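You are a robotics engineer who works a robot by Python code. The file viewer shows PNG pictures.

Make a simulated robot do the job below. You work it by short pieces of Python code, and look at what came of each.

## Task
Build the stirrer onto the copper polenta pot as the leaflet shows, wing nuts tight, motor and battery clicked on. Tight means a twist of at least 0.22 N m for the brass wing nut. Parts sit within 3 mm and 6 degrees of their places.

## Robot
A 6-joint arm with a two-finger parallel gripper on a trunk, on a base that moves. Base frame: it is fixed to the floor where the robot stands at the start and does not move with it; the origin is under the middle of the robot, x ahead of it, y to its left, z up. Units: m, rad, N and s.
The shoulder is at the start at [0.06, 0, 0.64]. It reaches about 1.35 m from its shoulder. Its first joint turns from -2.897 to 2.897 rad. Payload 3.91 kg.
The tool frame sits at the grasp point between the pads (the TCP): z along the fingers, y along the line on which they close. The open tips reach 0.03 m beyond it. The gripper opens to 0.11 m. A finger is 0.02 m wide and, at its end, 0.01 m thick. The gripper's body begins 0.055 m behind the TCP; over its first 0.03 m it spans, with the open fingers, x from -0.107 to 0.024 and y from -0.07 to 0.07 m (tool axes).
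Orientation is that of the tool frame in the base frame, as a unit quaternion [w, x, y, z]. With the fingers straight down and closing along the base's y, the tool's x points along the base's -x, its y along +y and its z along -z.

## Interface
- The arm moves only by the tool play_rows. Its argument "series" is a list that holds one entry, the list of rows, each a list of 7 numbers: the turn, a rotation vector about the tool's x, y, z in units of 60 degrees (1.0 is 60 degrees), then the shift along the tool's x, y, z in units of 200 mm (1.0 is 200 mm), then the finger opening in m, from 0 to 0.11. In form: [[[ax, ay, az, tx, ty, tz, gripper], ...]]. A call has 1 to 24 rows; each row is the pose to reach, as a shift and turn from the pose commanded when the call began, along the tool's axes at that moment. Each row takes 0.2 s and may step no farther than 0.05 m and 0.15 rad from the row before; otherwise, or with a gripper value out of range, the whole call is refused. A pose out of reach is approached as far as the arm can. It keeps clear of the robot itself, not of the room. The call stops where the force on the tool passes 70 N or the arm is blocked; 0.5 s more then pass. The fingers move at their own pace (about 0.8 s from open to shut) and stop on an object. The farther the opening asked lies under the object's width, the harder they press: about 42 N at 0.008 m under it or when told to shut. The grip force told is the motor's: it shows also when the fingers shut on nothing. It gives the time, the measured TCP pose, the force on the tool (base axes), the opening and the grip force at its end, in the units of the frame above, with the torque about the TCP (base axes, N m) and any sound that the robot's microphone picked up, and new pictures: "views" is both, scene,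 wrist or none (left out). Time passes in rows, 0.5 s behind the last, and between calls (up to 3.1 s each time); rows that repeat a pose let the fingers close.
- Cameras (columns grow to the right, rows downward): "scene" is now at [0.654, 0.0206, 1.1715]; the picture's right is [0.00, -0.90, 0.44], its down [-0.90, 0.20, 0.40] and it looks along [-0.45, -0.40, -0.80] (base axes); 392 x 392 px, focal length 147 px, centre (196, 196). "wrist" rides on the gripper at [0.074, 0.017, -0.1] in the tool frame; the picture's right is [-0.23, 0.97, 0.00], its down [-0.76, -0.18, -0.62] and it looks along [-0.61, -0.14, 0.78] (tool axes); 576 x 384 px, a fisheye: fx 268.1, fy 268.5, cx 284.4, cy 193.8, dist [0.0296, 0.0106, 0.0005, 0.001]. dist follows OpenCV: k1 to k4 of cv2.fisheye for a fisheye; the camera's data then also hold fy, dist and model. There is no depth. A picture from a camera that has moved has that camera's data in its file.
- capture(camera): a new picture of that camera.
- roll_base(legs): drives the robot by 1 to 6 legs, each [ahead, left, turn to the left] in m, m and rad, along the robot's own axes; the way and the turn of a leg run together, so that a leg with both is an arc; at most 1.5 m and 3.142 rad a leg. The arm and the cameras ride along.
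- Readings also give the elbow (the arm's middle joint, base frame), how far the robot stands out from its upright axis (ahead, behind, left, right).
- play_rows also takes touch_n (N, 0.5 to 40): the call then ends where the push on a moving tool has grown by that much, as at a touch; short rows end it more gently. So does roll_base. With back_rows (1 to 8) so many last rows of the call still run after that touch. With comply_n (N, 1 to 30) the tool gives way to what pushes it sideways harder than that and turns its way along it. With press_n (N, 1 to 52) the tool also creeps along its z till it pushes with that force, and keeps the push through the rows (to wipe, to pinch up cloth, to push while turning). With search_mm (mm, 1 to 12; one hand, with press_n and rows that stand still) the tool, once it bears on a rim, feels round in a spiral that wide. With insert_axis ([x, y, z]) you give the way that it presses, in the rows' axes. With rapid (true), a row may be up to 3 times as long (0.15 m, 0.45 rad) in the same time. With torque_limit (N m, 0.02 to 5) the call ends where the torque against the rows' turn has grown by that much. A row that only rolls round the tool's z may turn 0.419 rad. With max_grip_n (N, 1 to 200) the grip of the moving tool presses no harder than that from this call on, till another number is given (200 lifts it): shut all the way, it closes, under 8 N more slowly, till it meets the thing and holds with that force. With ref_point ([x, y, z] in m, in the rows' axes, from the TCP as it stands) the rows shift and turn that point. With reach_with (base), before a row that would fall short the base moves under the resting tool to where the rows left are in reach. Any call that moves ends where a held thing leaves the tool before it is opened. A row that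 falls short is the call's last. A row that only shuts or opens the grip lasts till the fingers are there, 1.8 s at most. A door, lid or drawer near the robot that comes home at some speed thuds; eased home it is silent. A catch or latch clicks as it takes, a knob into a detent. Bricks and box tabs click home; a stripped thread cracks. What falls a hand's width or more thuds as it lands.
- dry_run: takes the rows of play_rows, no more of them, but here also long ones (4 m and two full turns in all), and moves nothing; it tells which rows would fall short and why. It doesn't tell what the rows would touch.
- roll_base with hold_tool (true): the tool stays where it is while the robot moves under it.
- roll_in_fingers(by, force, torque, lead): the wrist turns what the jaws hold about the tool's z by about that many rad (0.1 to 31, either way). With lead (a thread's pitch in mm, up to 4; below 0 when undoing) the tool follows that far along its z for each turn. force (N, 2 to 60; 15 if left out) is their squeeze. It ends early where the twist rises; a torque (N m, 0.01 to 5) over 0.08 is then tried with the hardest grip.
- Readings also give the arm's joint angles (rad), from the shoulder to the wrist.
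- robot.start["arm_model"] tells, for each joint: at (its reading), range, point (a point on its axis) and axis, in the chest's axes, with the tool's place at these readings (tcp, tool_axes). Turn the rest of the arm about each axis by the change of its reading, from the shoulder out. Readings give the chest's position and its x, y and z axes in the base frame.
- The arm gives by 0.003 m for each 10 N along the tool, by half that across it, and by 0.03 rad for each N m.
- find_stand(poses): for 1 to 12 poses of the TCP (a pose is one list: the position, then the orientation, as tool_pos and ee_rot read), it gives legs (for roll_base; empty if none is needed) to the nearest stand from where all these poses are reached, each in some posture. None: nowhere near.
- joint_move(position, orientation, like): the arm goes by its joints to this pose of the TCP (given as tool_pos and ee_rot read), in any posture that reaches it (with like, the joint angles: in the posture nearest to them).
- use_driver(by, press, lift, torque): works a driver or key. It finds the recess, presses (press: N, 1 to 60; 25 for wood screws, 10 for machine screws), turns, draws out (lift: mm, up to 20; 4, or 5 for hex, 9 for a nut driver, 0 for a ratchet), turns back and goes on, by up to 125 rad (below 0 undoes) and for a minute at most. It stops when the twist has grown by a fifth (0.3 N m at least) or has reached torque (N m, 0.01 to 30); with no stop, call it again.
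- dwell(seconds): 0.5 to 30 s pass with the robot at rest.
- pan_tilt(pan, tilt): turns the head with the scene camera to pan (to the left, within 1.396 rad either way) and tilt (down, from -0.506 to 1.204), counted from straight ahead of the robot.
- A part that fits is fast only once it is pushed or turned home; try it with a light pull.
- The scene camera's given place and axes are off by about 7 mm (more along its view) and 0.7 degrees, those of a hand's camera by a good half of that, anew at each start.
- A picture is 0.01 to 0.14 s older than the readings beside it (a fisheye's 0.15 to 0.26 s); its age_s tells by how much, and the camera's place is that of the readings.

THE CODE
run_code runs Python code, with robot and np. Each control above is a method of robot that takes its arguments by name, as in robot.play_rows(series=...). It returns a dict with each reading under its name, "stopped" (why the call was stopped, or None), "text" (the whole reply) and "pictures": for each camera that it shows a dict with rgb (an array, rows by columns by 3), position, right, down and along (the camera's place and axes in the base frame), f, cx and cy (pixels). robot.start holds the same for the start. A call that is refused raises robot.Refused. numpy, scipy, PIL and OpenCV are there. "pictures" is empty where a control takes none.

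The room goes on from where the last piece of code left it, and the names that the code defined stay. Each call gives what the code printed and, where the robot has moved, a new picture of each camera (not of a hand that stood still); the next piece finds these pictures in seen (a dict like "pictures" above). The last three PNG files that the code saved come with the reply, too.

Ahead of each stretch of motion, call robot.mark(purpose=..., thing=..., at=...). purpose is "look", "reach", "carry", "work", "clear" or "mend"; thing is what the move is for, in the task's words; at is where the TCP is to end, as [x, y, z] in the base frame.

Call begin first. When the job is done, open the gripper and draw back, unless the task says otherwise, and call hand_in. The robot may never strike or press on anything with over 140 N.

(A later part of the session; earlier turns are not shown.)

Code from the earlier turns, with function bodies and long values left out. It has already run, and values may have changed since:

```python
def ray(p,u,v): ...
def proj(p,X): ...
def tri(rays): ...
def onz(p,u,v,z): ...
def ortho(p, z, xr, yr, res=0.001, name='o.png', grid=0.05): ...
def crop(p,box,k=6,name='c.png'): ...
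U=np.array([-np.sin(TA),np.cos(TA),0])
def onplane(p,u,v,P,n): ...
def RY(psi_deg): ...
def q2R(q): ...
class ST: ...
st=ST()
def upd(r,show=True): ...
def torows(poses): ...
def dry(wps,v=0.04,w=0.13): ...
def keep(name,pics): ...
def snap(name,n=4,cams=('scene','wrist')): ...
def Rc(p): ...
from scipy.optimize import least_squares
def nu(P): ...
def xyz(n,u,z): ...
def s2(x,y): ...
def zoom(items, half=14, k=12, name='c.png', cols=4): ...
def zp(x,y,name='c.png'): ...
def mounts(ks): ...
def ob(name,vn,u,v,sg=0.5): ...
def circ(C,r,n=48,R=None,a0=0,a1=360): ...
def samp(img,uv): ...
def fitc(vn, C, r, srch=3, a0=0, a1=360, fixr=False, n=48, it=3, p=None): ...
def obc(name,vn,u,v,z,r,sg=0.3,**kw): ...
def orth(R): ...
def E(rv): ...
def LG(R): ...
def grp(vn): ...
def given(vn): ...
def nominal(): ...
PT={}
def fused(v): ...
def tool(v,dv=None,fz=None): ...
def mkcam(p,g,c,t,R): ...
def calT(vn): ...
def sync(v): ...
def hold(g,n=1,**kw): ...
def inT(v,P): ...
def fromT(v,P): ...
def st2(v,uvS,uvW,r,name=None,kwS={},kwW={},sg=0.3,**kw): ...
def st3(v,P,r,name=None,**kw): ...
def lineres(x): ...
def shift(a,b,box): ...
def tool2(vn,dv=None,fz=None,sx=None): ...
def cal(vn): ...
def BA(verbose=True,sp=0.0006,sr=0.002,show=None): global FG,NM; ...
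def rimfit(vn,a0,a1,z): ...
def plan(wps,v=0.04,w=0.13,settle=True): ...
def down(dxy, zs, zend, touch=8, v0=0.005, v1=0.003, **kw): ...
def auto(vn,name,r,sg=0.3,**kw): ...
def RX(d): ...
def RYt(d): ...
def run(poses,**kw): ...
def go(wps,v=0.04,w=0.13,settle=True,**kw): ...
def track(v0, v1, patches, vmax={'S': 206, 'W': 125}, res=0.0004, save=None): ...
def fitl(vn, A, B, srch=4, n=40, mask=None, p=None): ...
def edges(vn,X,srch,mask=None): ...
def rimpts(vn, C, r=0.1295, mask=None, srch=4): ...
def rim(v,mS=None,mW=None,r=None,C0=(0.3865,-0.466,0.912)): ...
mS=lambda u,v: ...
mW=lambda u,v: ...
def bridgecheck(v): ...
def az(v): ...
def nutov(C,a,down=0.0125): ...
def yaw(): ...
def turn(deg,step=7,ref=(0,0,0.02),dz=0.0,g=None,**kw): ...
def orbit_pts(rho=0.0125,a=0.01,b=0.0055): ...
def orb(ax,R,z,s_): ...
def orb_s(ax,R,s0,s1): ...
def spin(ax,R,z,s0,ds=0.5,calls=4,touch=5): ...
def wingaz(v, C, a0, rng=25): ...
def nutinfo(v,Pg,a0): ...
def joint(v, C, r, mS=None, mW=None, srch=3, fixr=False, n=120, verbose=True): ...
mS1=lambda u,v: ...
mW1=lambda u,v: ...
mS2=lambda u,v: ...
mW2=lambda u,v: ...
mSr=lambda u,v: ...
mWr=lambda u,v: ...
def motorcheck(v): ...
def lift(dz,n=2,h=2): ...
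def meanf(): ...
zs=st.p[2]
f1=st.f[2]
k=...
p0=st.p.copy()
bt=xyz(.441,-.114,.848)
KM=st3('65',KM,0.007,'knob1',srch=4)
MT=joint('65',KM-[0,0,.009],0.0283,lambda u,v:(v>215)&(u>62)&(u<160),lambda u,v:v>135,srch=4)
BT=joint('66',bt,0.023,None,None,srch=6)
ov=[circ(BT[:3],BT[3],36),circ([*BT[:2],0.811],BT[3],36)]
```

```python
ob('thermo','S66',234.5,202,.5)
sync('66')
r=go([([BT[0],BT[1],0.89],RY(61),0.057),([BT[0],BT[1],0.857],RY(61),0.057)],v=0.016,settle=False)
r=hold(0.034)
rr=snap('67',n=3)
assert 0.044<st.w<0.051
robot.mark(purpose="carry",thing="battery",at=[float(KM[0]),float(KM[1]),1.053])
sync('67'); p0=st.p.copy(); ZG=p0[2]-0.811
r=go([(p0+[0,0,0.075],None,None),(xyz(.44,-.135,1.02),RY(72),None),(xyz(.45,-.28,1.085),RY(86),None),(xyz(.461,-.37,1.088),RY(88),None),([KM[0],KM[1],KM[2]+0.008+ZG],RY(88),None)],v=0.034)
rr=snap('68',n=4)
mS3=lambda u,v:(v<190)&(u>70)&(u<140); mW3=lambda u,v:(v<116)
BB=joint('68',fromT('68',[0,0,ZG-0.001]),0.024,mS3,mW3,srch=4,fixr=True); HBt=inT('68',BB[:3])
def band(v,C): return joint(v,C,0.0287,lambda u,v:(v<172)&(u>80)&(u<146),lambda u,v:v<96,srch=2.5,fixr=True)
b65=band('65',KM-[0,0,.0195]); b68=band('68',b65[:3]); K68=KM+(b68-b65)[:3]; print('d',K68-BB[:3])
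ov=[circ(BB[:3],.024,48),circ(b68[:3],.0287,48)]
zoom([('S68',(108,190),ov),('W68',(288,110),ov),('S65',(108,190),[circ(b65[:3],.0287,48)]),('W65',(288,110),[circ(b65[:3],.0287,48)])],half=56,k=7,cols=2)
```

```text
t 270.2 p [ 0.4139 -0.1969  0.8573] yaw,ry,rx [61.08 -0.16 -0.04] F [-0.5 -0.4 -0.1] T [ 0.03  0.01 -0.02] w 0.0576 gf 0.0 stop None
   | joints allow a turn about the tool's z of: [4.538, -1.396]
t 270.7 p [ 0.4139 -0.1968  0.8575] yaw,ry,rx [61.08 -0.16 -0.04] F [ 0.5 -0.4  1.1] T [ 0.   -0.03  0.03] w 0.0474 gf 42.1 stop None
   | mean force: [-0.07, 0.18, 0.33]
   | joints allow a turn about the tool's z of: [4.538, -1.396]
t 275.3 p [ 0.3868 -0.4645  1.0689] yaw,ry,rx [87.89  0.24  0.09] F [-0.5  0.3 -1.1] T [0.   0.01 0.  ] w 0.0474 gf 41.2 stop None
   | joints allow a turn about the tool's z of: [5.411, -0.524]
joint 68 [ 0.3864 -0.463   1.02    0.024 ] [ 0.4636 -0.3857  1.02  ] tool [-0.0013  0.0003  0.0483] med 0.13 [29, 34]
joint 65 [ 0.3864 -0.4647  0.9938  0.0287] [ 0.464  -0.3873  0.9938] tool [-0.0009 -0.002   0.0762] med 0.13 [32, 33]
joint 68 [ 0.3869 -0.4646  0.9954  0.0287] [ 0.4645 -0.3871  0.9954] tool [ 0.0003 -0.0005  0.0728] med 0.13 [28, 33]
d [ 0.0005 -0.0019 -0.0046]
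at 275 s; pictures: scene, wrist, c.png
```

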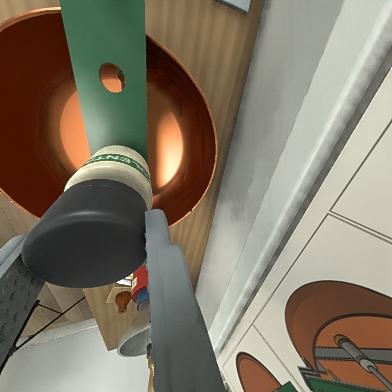

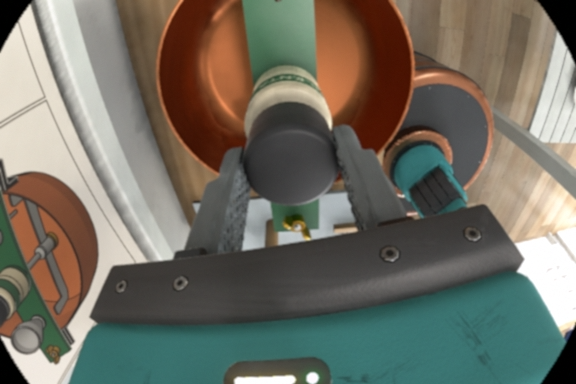

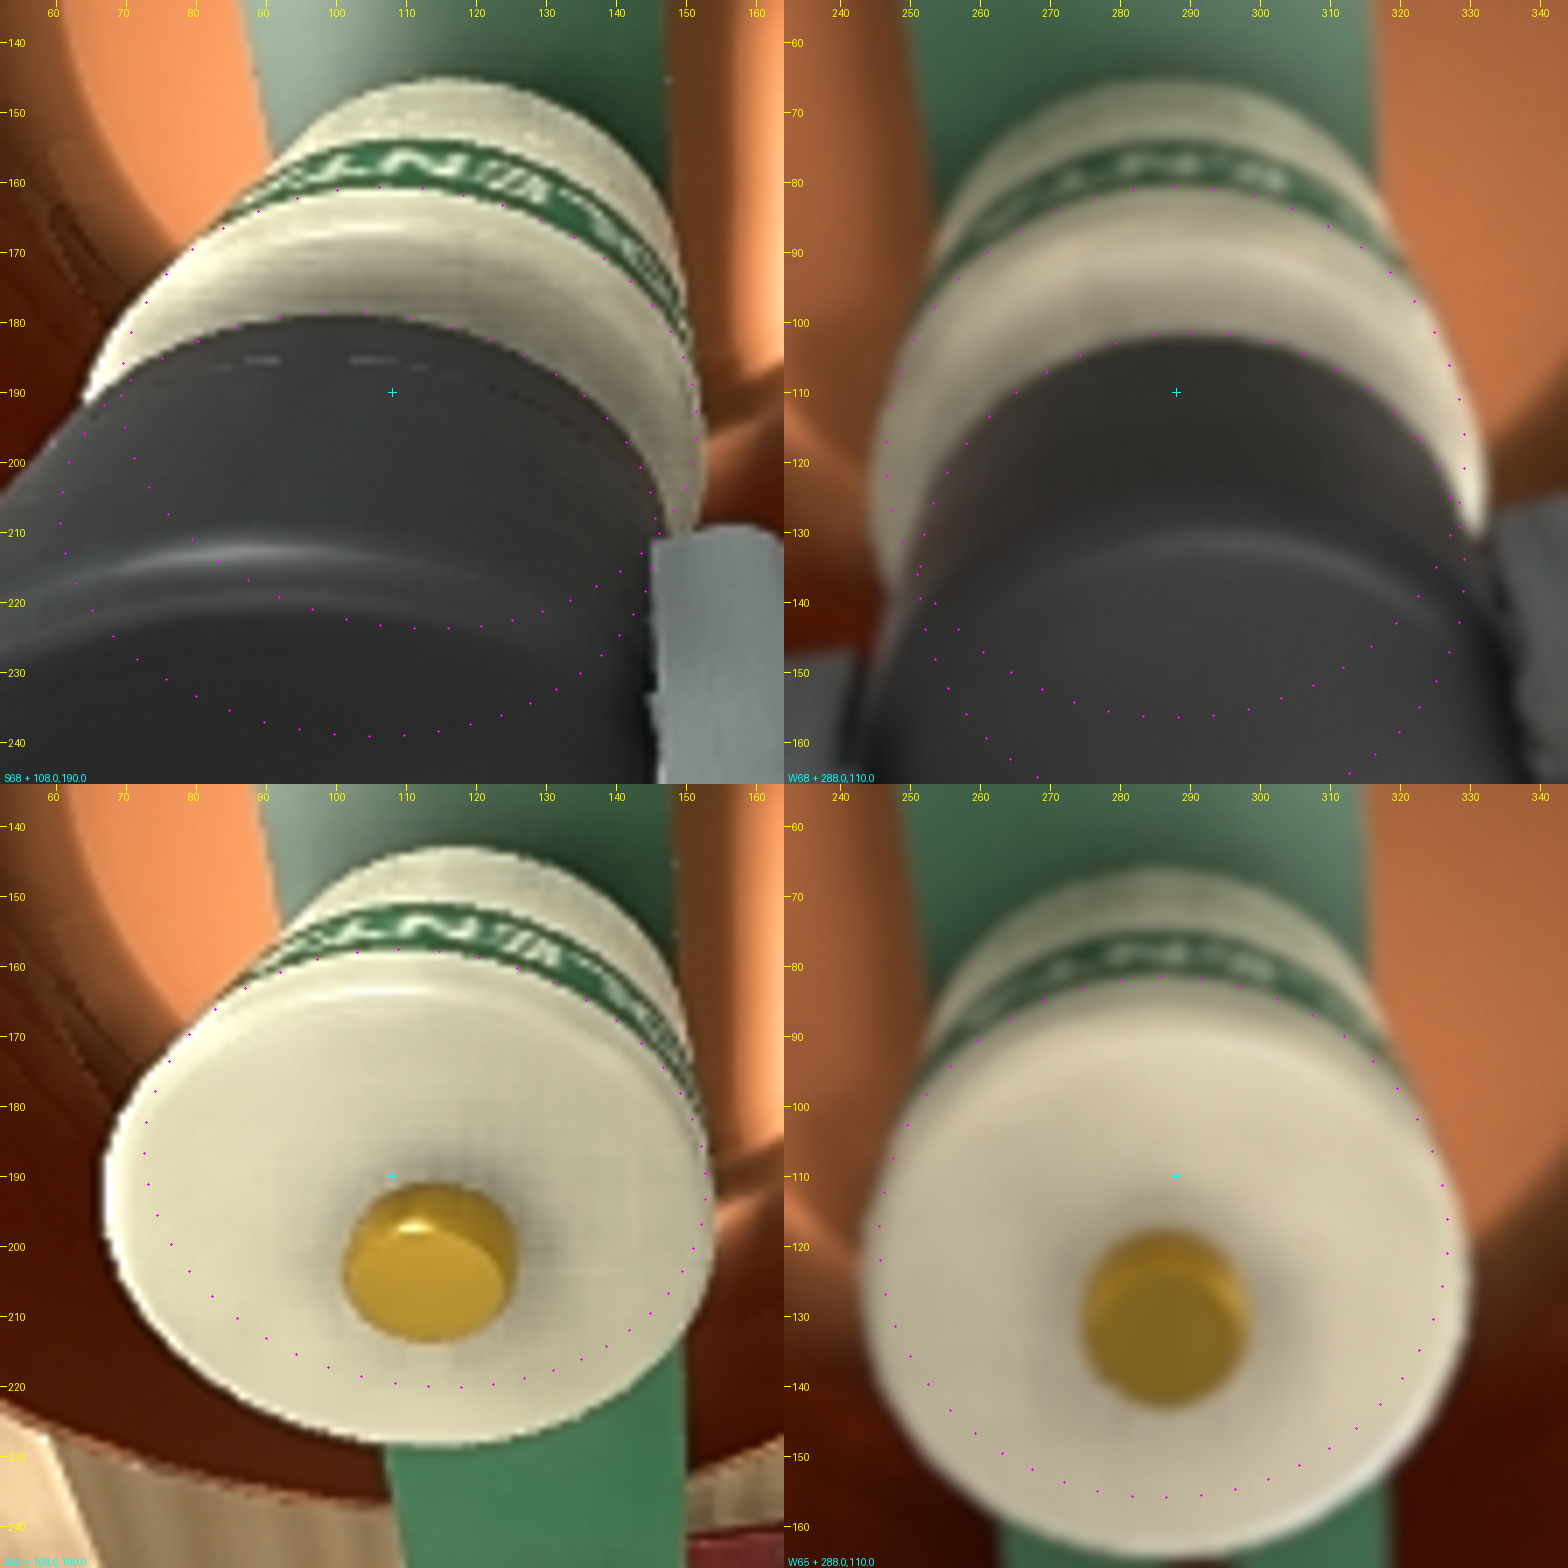

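```python
sync('68'); z0=st.p[2]
r=down(np.array([0.0004,-0.0016]),z0-0.004,z0-0.017,touch=6,v0=0.001,v1=0.0015); print(z0-st.p[2])
def battcheck(v):
    BB=joint(v,fromT(v,HBt),0.024,mS3,mW3,srch=2,fixr=True); b=joint(v,b68[:3],0.0287,lambda u,v:(v<176)&(u>76)&(u<146),lambda u,v:v<102,srch=2.5,fixr=True); print('battery base - band',BB[:3]-b[:3])
    zoom([('S'+v,(108,190),[circ(BB[:3],.024,48),circ(b[:3],.0287,48)]),('W'+v,(288,110),[circ(BB[:3],.024,48),circ(b[:3],.0287,48)])],half=56,k=7)
rr=snap('69',n=3); battcheck('69')
```

```text
t 278.4 p [ 0.3871 -0.4666  1.0558] yaw,ry,rx [87.89  0.4   0.25] F [-0.7  0.4 -2.8] T [-0.01  0.   -0.02] w 0.0474 gf 42.0 stop stopped in row 13: the force on the tool changed by as much as was asked; the commanded pose now lies on the row's line, as far along as the tool got
   | joints allow a turn about the tool's z of: [5.411, -0.524]
   | stopped in row 13: the force on the tool changed by as much as was asked; the commanded pose now lies on the row's line, as far along as the tool got
0.01248969165056768
joint 69 [ 0.3863 -0.4652  1.0079  0.024 ] [ 0.4639 -0.3878  1.0079] tool [-0.0013  0.0003  0.0484] med 0.11 [29, 34]
joint 69 [ 0.3864 -0.4652  0.9936  0.0287] [ 0.464  -0.3878  0.9936] tool [-0.0013  0.0002  0.0627] med 0.12 [26, 32]
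battery base - band [-0.0001 -0.      0.0143]
at 278 s; pictures: scene, wrist, c.png
```

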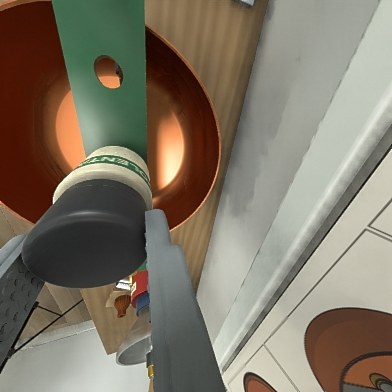

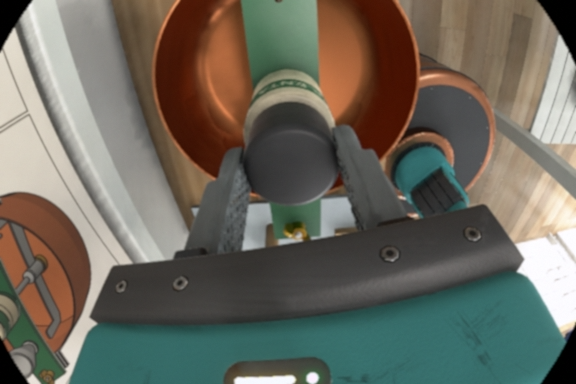

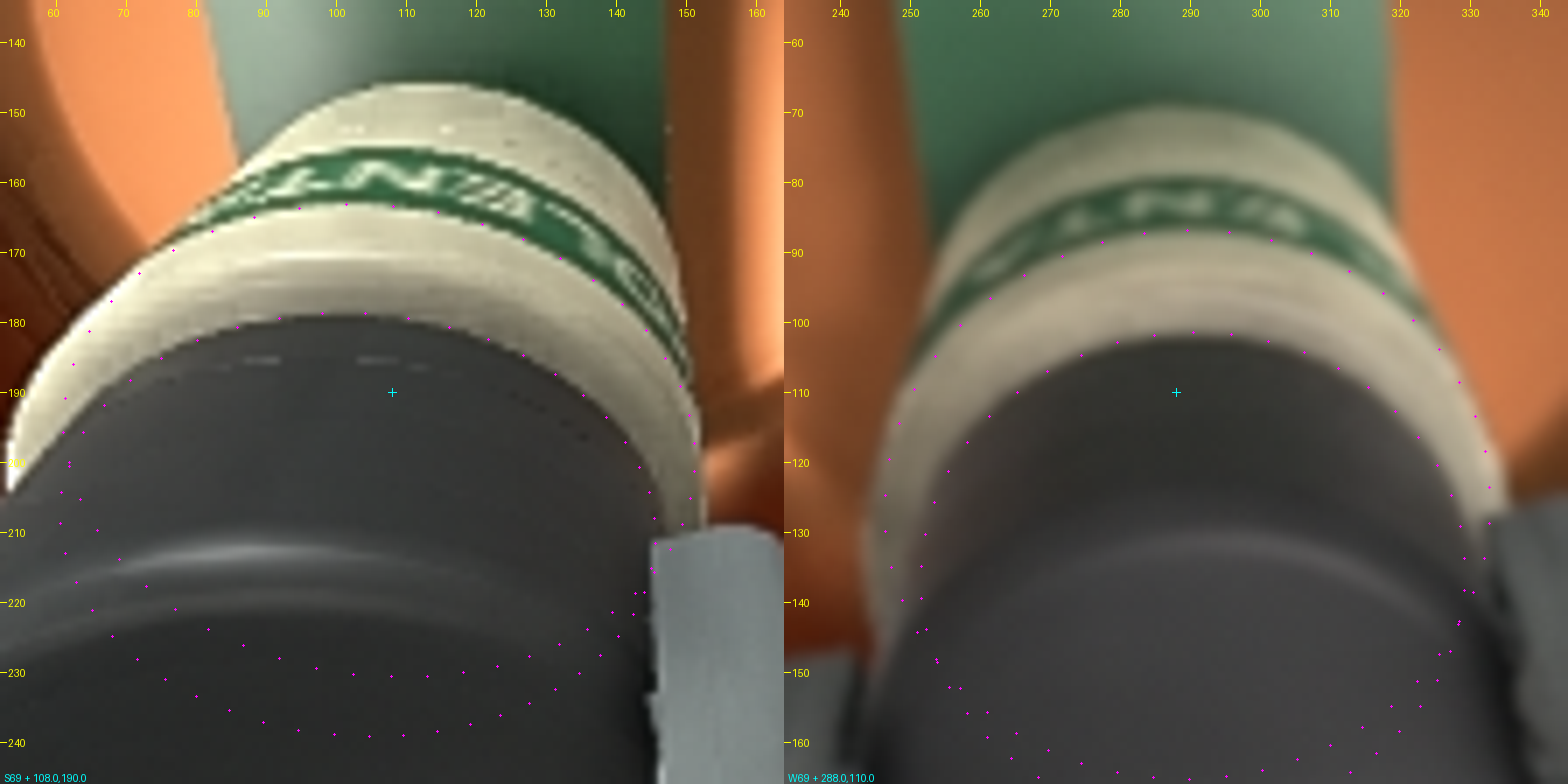

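```python
robot.mark(purpose="work",thing="battery",at=[float(x) for x in st.p])
r=hold(st.g,n=5,press_n=22)
rr=snap('70',n=3); battcheck('70')
```

```text
t 279.5 p [ 0.3862 -0.4662  1.054 ] yaw,ry,rx [87.73 -0.32 -0.01] F [ 0.2 -2.8 19.7] T [ 0.   -0.21 -0.04] w 0.0474 gf 41.9 stop None
   | mean force: [0.12, -1.14, 11.21]
   | joints allow a turn about the tool's z of: [5.411, -0.524]
   | heard: snap
joint 70 [ 0.386  -0.4654  1.0046  0.024 ] [ 0.4637 -0.3881  1.0046] tool [-0.0014  0.0005  0.0483] med 0.13 [30, 34]
joint 70 [ 0.3863 -0.4654  0.994   0.0287] [ 0.4639 -0.3881  0.994 ] tool [-0.0013  0.0003  0.0588] med 0.12 [24, 30]
battery base - band [-0.0002  0.      0.0106]
at 280 s; pictures: scene, wrist, c.png
```

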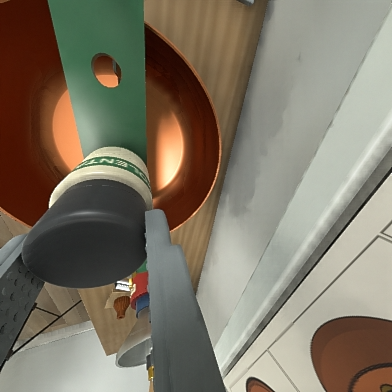

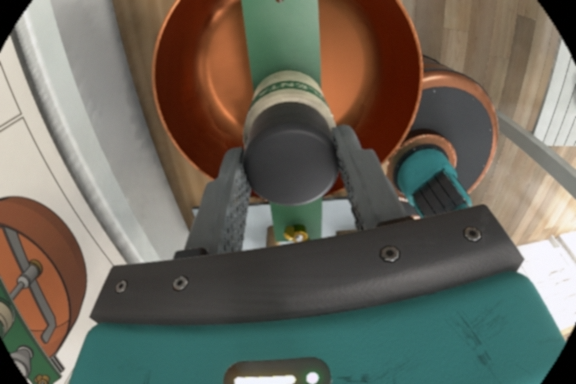

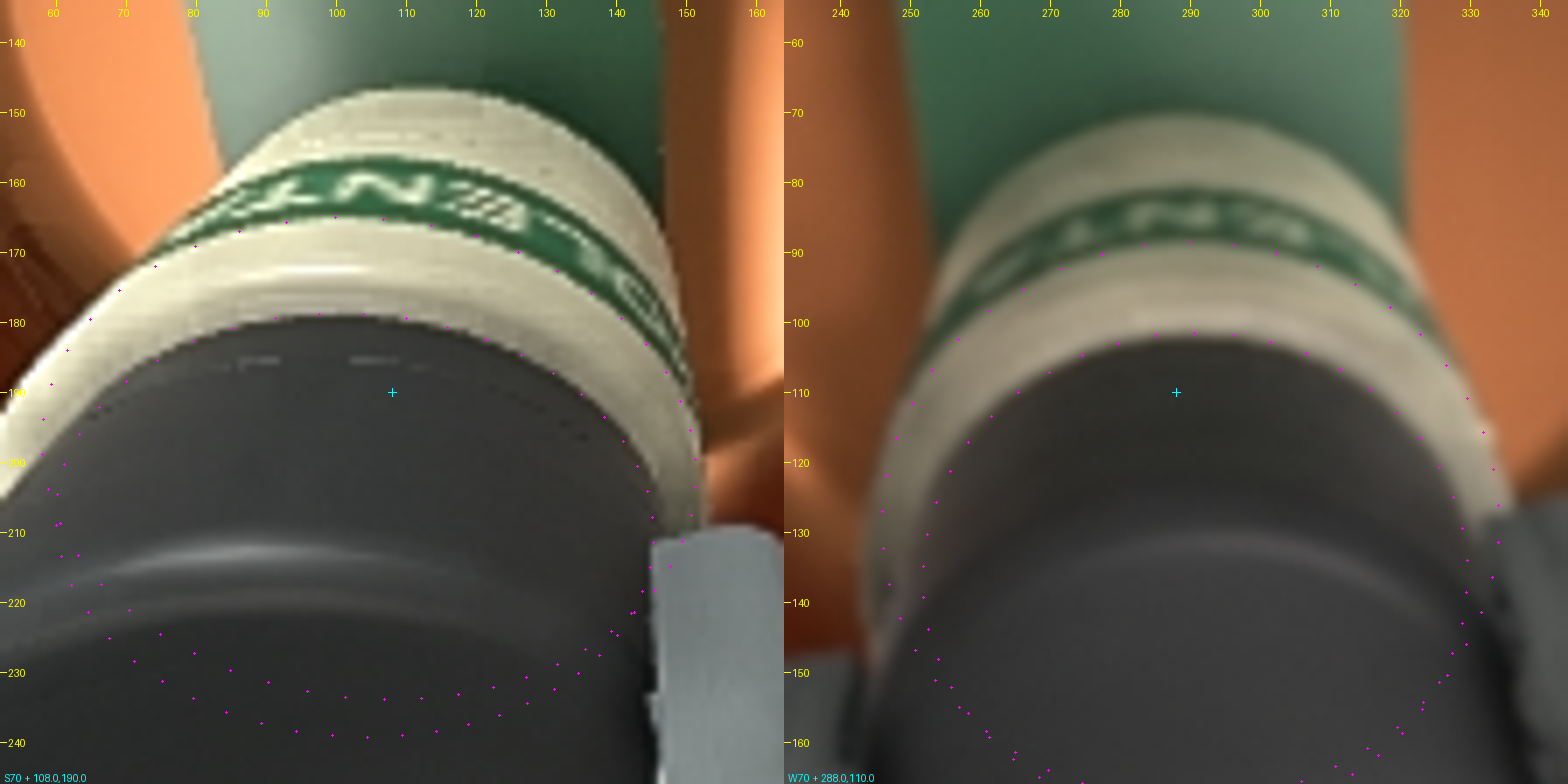

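```python
zs=st.p[2]
r=lift(0.0105,n=3); print('rise',st.p[2]-zs)
rr=snap('71',n=3); battcheck('71')
th=PT['thermo']; fu=PT['funnel0']
ovt=[np.array([[th[0],th[1],z] for z in np.arange(.81,.905,.01)]),circ(th,.018,24),circ(th-[0,0,.012],.018,24)]
ovf=[np.array([[fu[0],fu[1],z] for z in np.arange(.81,.895,.01)]),circ(fu,.028,24),circ(fu-[0,0,.012],.028,24)]
zoom([('S26',th-[0,0,.04],ovt),('W37',th-[0,0,.04],ovt),('S6',(255,330),ovt),('S33',fu-[0,0,.035],ovf),('W26',fu-[0,0,.035],ovf),('W6',fu-[0,0,.035],ovf)],half=66,k=4,cols=3,name='a.png')
```

```text
t 280.6 p [ 0.3863 -0.4663  1.0541] yaw,ry,rx [87.73 -0.08  0.08] F [ 2.6  0.  -4.4] T [-0.04 -0.16  0.  ] w 0.0474 gf 42.1 stop None
   | mean force: [2.26, 0.42, -3.33]
   | joints allow a turn about the tool's z of: [5.411, -0.524]
rise 9.999999999998899e-05
joint 71 [ 0.3863 -0.4649  1.0047  0.024 ] [ 0.4639 -0.3875  1.0047] tool [-0.0014  0.0005  0.0483] med 0.12 [30, 34]
joint 71 [ 0.3865 -0.4649  0.9941  0.0287] [ 0.464  -0.3875  0.9941] tool [-0.0013  0.0003  0.0589] med 0.13 [24, 30]
battery base - band [-0.0002  0.      0.0106]
at 281 s; pictures: scene, wrist, c.png, a.png
```

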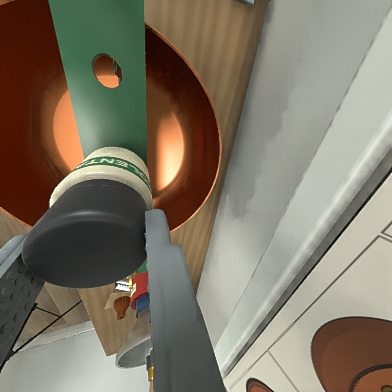

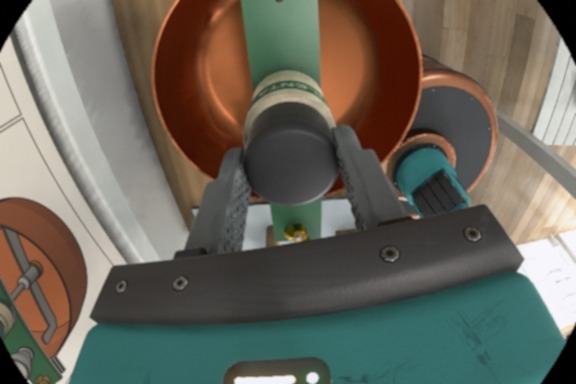

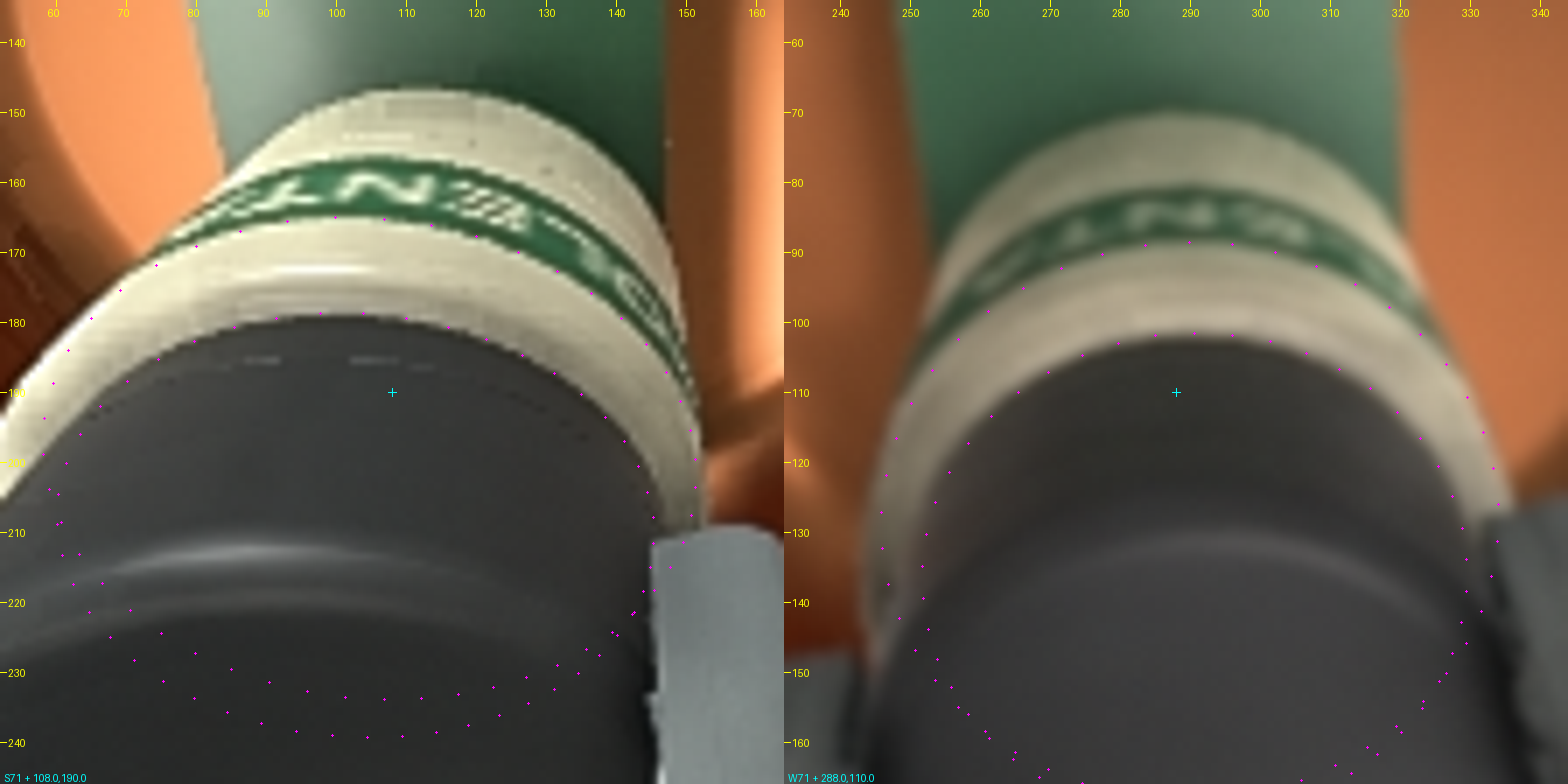

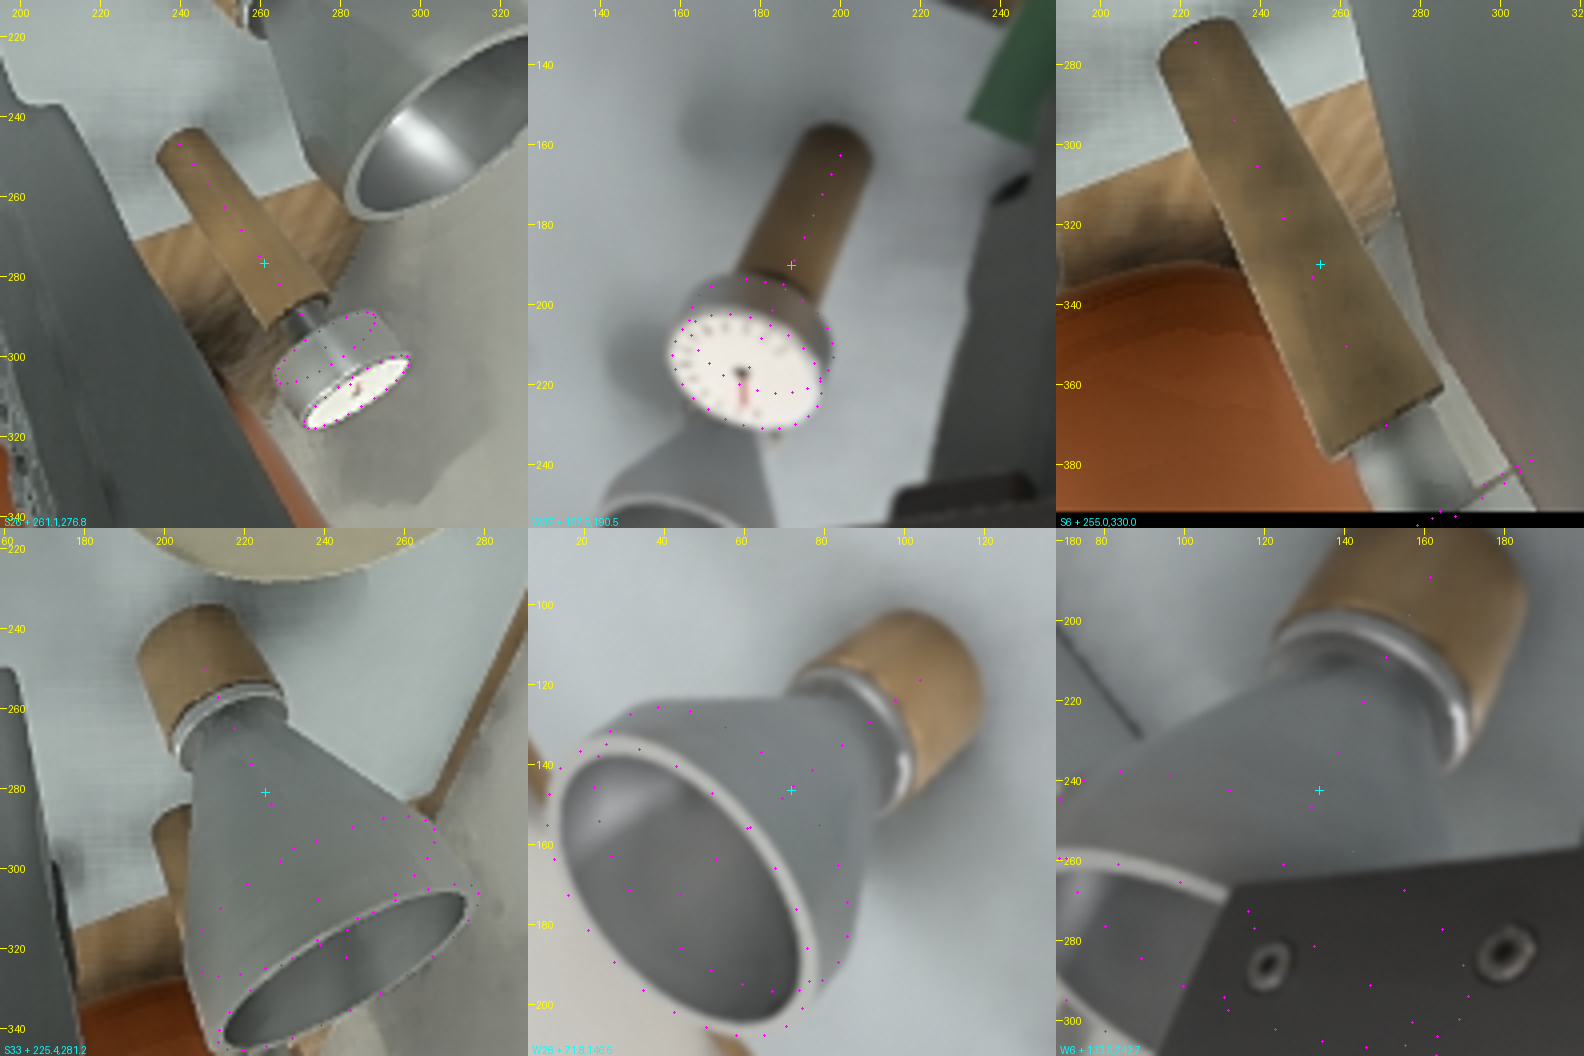

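```python
print(nu(tri([ray(cal('S0'),872/3,632/3),ray(cal('W0'),12/3,437/3),ray(cal('S1'),451/3,609/3)])[0]))
robot.mark(purpose="clear",thing="battery",at=[float(st.p[0]),float(st.p[1]),1.085])
r=hold(0.064); p0=st.p.copy()
robot.mark(purpose="reach",thing="funnel",at=[float(fu[0]),float(fu[1]),0.906])
r=go([(p0+[0,0.004,0.03],None,None),(xyz(.452,-.28,1.075),None,0.068),(xyz(.452,-.07,1.02),None,0.07),(xyz(.48,-.012,.975),None,None),(fu+[0,0,0.05],RY(88),0.07)],v=0.036)
rr=snap('72',n=4)
FC=joint('72',fu,0.0255,None,None,srch=4)
ov=[circ(FC[:3],FC[3],36),circ(FC[:3],.028,36),circ(FC[:3]-[0,0,.052],.008,16)]
zoom([('S72',FC[:3],ov),('W72',FC[:3],ov)],half=66,k=6)
```

```text
[ 0.5525 -0.1204  1.0579]
t 281.3 p [ 0.3857 -0.4653  1.0542] yaw,ry,rx [87.73 -0.    0.16] F [0.5 0.  0.7] T [-0.01 -0.02  0.03] w 0.0641 gf 0.1 stop None
   | mean force: [0.87, 0.02, -1.18]
   | joints allow a turn about the tool's z of: [5.411, -0.524]
t 285.7 p [ 0.5014 -0.1061  0.9412] yaw,ry,rx [88.22  0.08 -0.24] F [ 0.2 -0.6  0. ] T [ 0.    0.02 -0.03] w 0.0703 gf 0.0 stop None
   | joints allow a turn about the tool's z of: [4.712, -1.222]
joint 72 [ 0.5024 -0.1048  0.8907  0.0261] [ 0.513  -0.0124  0.8907] tool [-0.0013 -0.0007  0.051 ] med 0.17 [119, 120]
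at 286 s; pictures: scene, wrist, c.png
```

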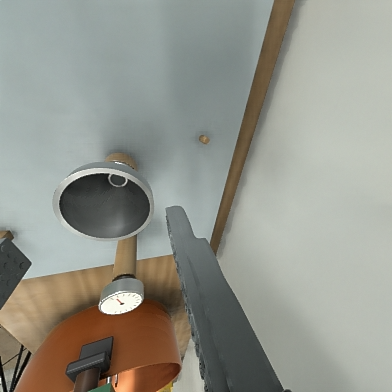

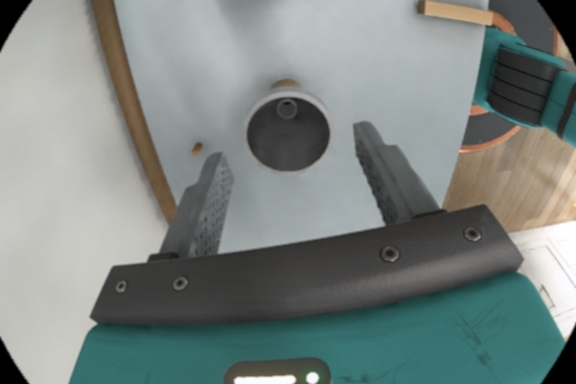

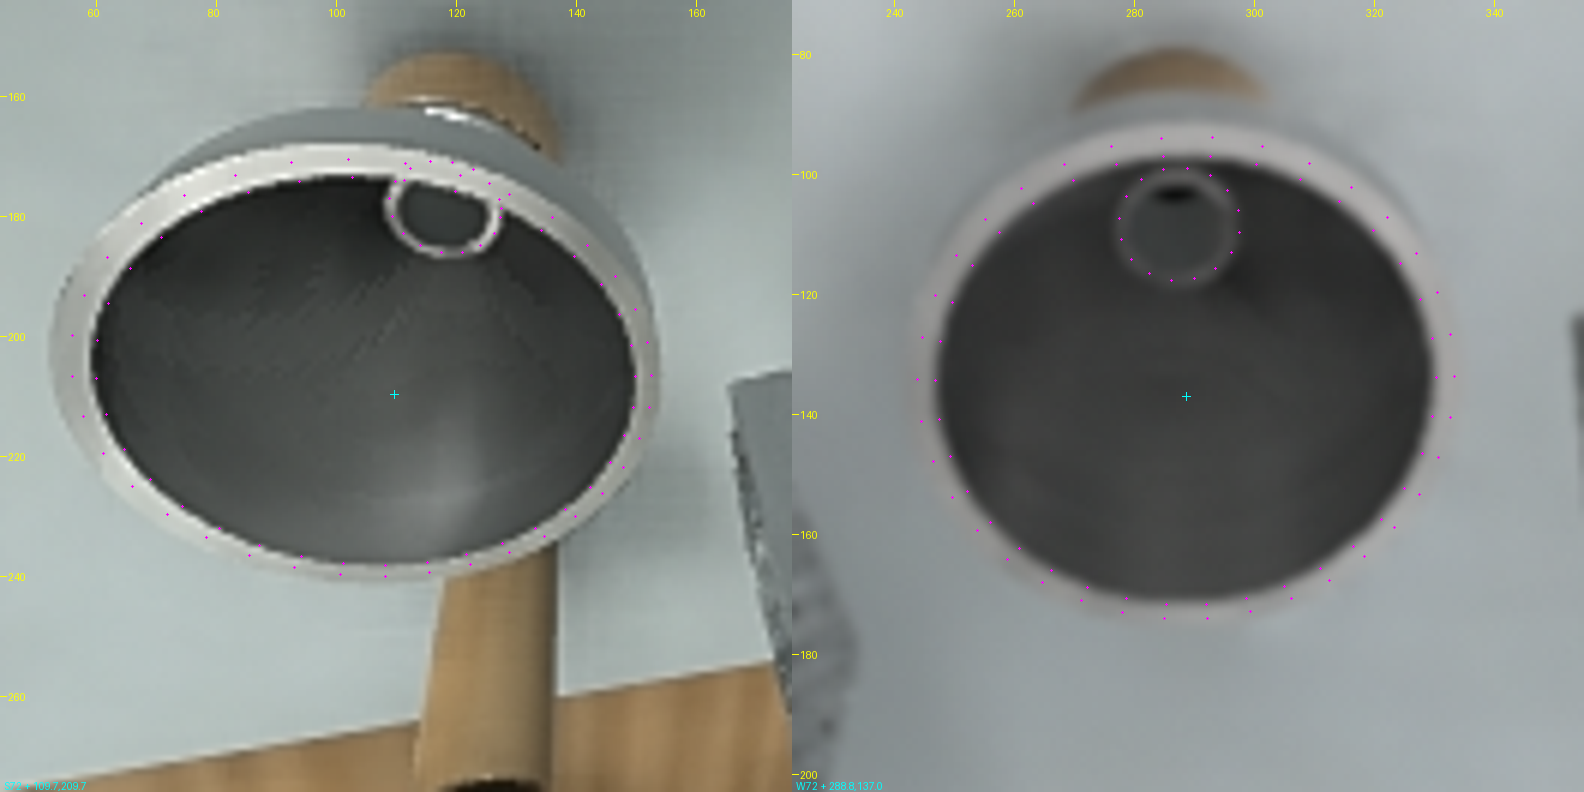

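```python
ob('thermo','S72',121.7,304,.7)
sync('72')
r=go([(FC[:3]+[0,0,0.014],RY(88),0.07)],v=0.016,settle=False)
r=hold(0.051)
rr=snap('73',n=3)
assert 0.055<st.w<0.062
HF=xyz(.465,-.3042,.9345)
robot.mark(purpose="carry",thing="funnel",at=[float(HF[0]),float(HF[1]),1.005])
sync('73'); p0=st.p.copy()
r=go([(p0+[0,0,0.012],None,None),(p0+[0,0,0.06],None,None),(xyz(.485,-.015,1.02),None,None),(xyz(.455,-.08,1.06),None,None),(xyz(.46,-.24,1.07),None,None),(xyz(.465,-.298,1.065),None,None),(HF+[0,0,0.094+0.01],RY(88),None)],v=0.03)
rr=snap('74',n=4)
F1=joint('74',fromT('74',[0,0,.014]),0.0261,lambda u,v:u<150,None,srch=5); HFt=inT('74',F1[:3])
zoom([('S74',(112,185),[circ(F1[:3],.0261,36),circ(F1[:3]-[0,0,.052],.008,16),circ(HF,.0098,24)]),('W74',(288,110),[circ(F1[:3],.0261,36),circ(F1[:3]-[0,0,.052],.008,16),circ(HF,.0098,24)])],half=40,k=10)
```

```text
t 286.8 p [ 0.5029 -0.1049  0.9038] yaw,ry,rx [88.22  0.24  0.25] F [ 0.8 -0.6 -1.1] T [0.02 0.01 0.  ] w 0.0703 gf 0.1 stop None
   | joints allow a turn about the tool's z of: [4.712, -1.222]
t 287.9 p [ 0.5033 -0.105   0.9047] yaw,ry,rx [88.22  0.32  0.33] F [-0.3 -0.6  0.5] T [-0.02 -0.03 -0.02] w 0.0568 gf 25.2 stop None
   | mean force: [0.01, -0.18, 0.37]
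   | joints allow a turn about the tool's z of: [4.712, -1.222]
t 292.7 p [ 0.4014 -0.383   1.0384] yaw,ry,rx [87.73 -0.24 -0.09] F [-0.5 -0.1 -0.5] T [-0.03 -0.01 -0.01] w 0.0568 gf 25.3 stop None
   | joints allow a turn about the tool's z of: [5.236, -0.524]
joint 74 [ 0.4011 -0.3812  1.0265  0.0259] [ 0.4633 -0.3025  1.0265] tool [-0.0014  0.0001  0.0123] med 0.19 [107, 120]
at 293 s; pictures: scene, wrist, c.png
```

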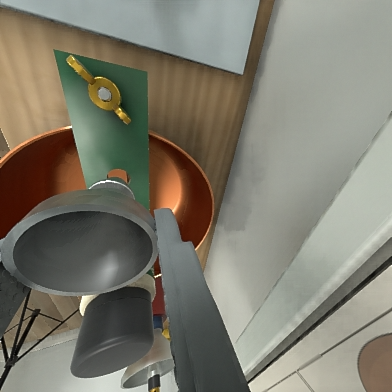

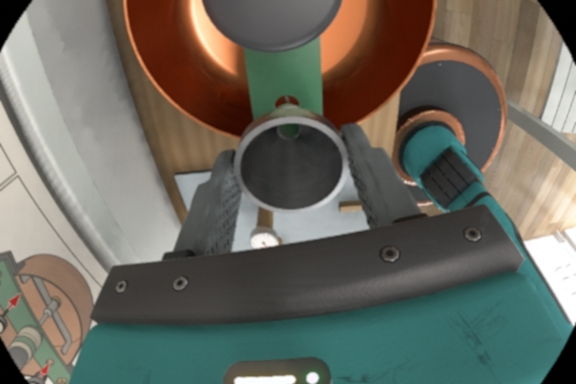

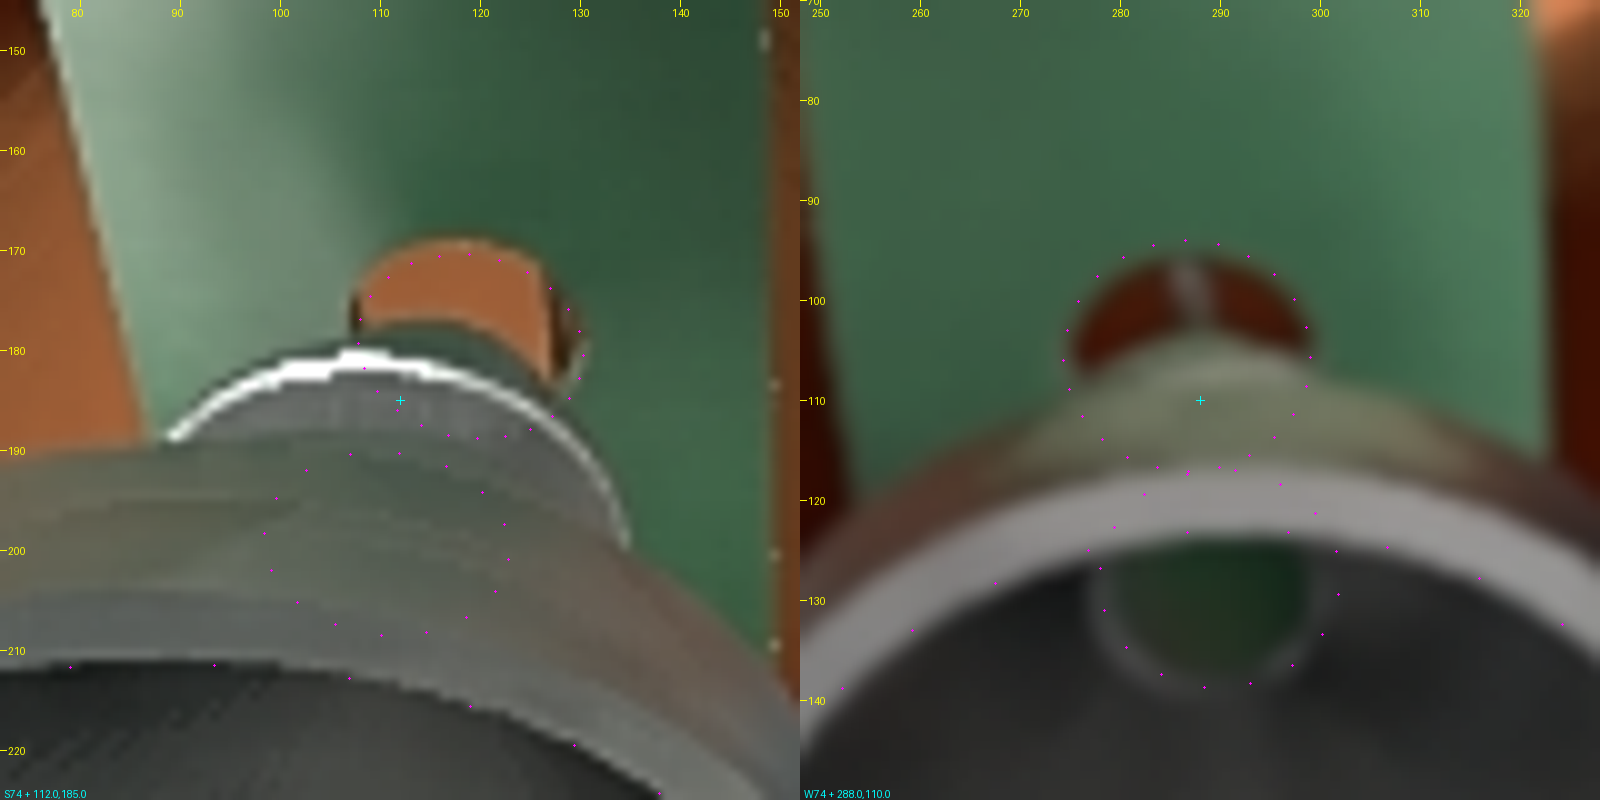

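```python
Hh=joint('74',HF+0.0013*U,0.0098,lambda u,v:v<177.5,lambda u,v:v<105,srch=1.8,fixr=True)
def arcfit(v,ptsS,ptsW,r,C0):
    D=[ray(cal('S'+v),*q) for q in ptsS]+[ray(cal('W'+v),*q) for q in ptsW]
    o=least_squares(lambda x:[(np.linalg.norm((o+d*(x[2]-o[2])/d[2])[:2]-x[:2])-r)*1e3 for o,d in D],C0,x_scale=1e-3); print(o.x,nu(o.x),inT(v,o.x),o.fun.round(2)); return o.x
Sp=arcfit('74',[(108.5,178.3),(112,176.9),(116,176.7),(120,177.7),(124,180.2),(126.5,183.3)],[(278,107.5),(282,104.8),(288,103),(294,104),(298,106)],0.009,F1[:3]-[0,0,.077])
print('d',Hh[:3]-Sp,'spout-top',Sp-F1[:3])
ov=[circ(Hh[:3],.0098,24),circ(Sp,.009,24)]
zoom([('S74',(116,180),ov),('W74',(288,105),ov)],half=20,k=20)
```

```text
joint 74 [ 0.4023 -0.3817  0.9339  0.0098] [ 0.4646 -0.3028  0.9339] tool [-0.0011 -0.0008  0.1048] med 0.16 [49, 53]
[ 0.4015 -0.3819  0.9502] [ 0.4639 -0.3031  0.9502] [-0.0008 -0.0001  0.0886] [-0.09  0.02  0.04  0.   -0.03  0.09  0.37 -0.21 -0.24 -0.09  0.44]
d [ 0.0008  0.0002 -0.0163] spout-top [ 0.0005 -0.0007 -0.0763]
at 293 s; pictures: c.png
```

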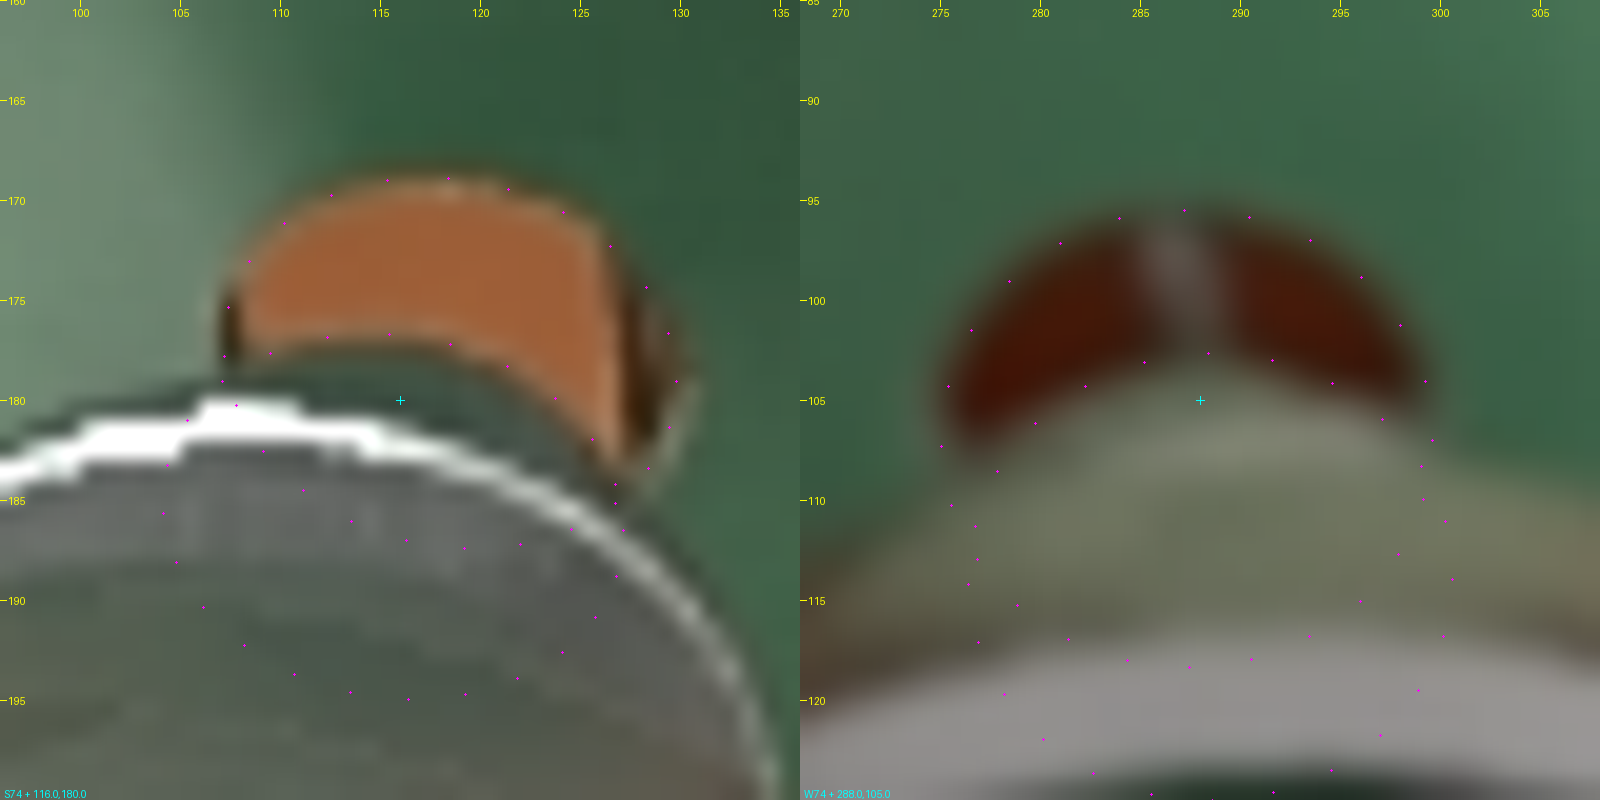

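```python
sync('74'); z0=st.p[2]
r=down(np.array([0.0008,0.0002]),z0-0.012,z0-0.041,touch=4,v0=0.003,v1=0.002); print(z0-st.p[2])
rr=snap('75',n=3)
F2=joint('75',fromT('75',HFt),0.0259,lambda u,v:u<150,None,srch=3)
zoom([('S75',(108,205)),('W75',(288,130))],half=56,k=7)
```

```text
t 297.4 p [ 0.4023 -0.3812  1.0012] yaw,ry,rx [87.73 -0.16 -0.  ] F [0.6 0.5 1. ] T [-0.01  0.01 -0.01] w 0.0568 gf 24.9 stop stopped in row 20: the force on the tool changed by as much as was asked; the commanded pose now lies on the row's line, as far along as the tool got
   | joints allow a turn about the tool's z of: [5.236, -0.524]
   | stopped in row 20: the force on the tool changed by as much as was asked; the commanded pose now lies on the row's line, as far along as the tool got
0.037595617978577245
joint 75 [ 0.4015 -0.381   0.9897  0.0255] [ 0.4636 -0.3023  0.9897] tool [-0.0009  0.0001  0.0117] med 0.19 [71, 120]
at 297 s; pictures: scene, wrist, c.png
```

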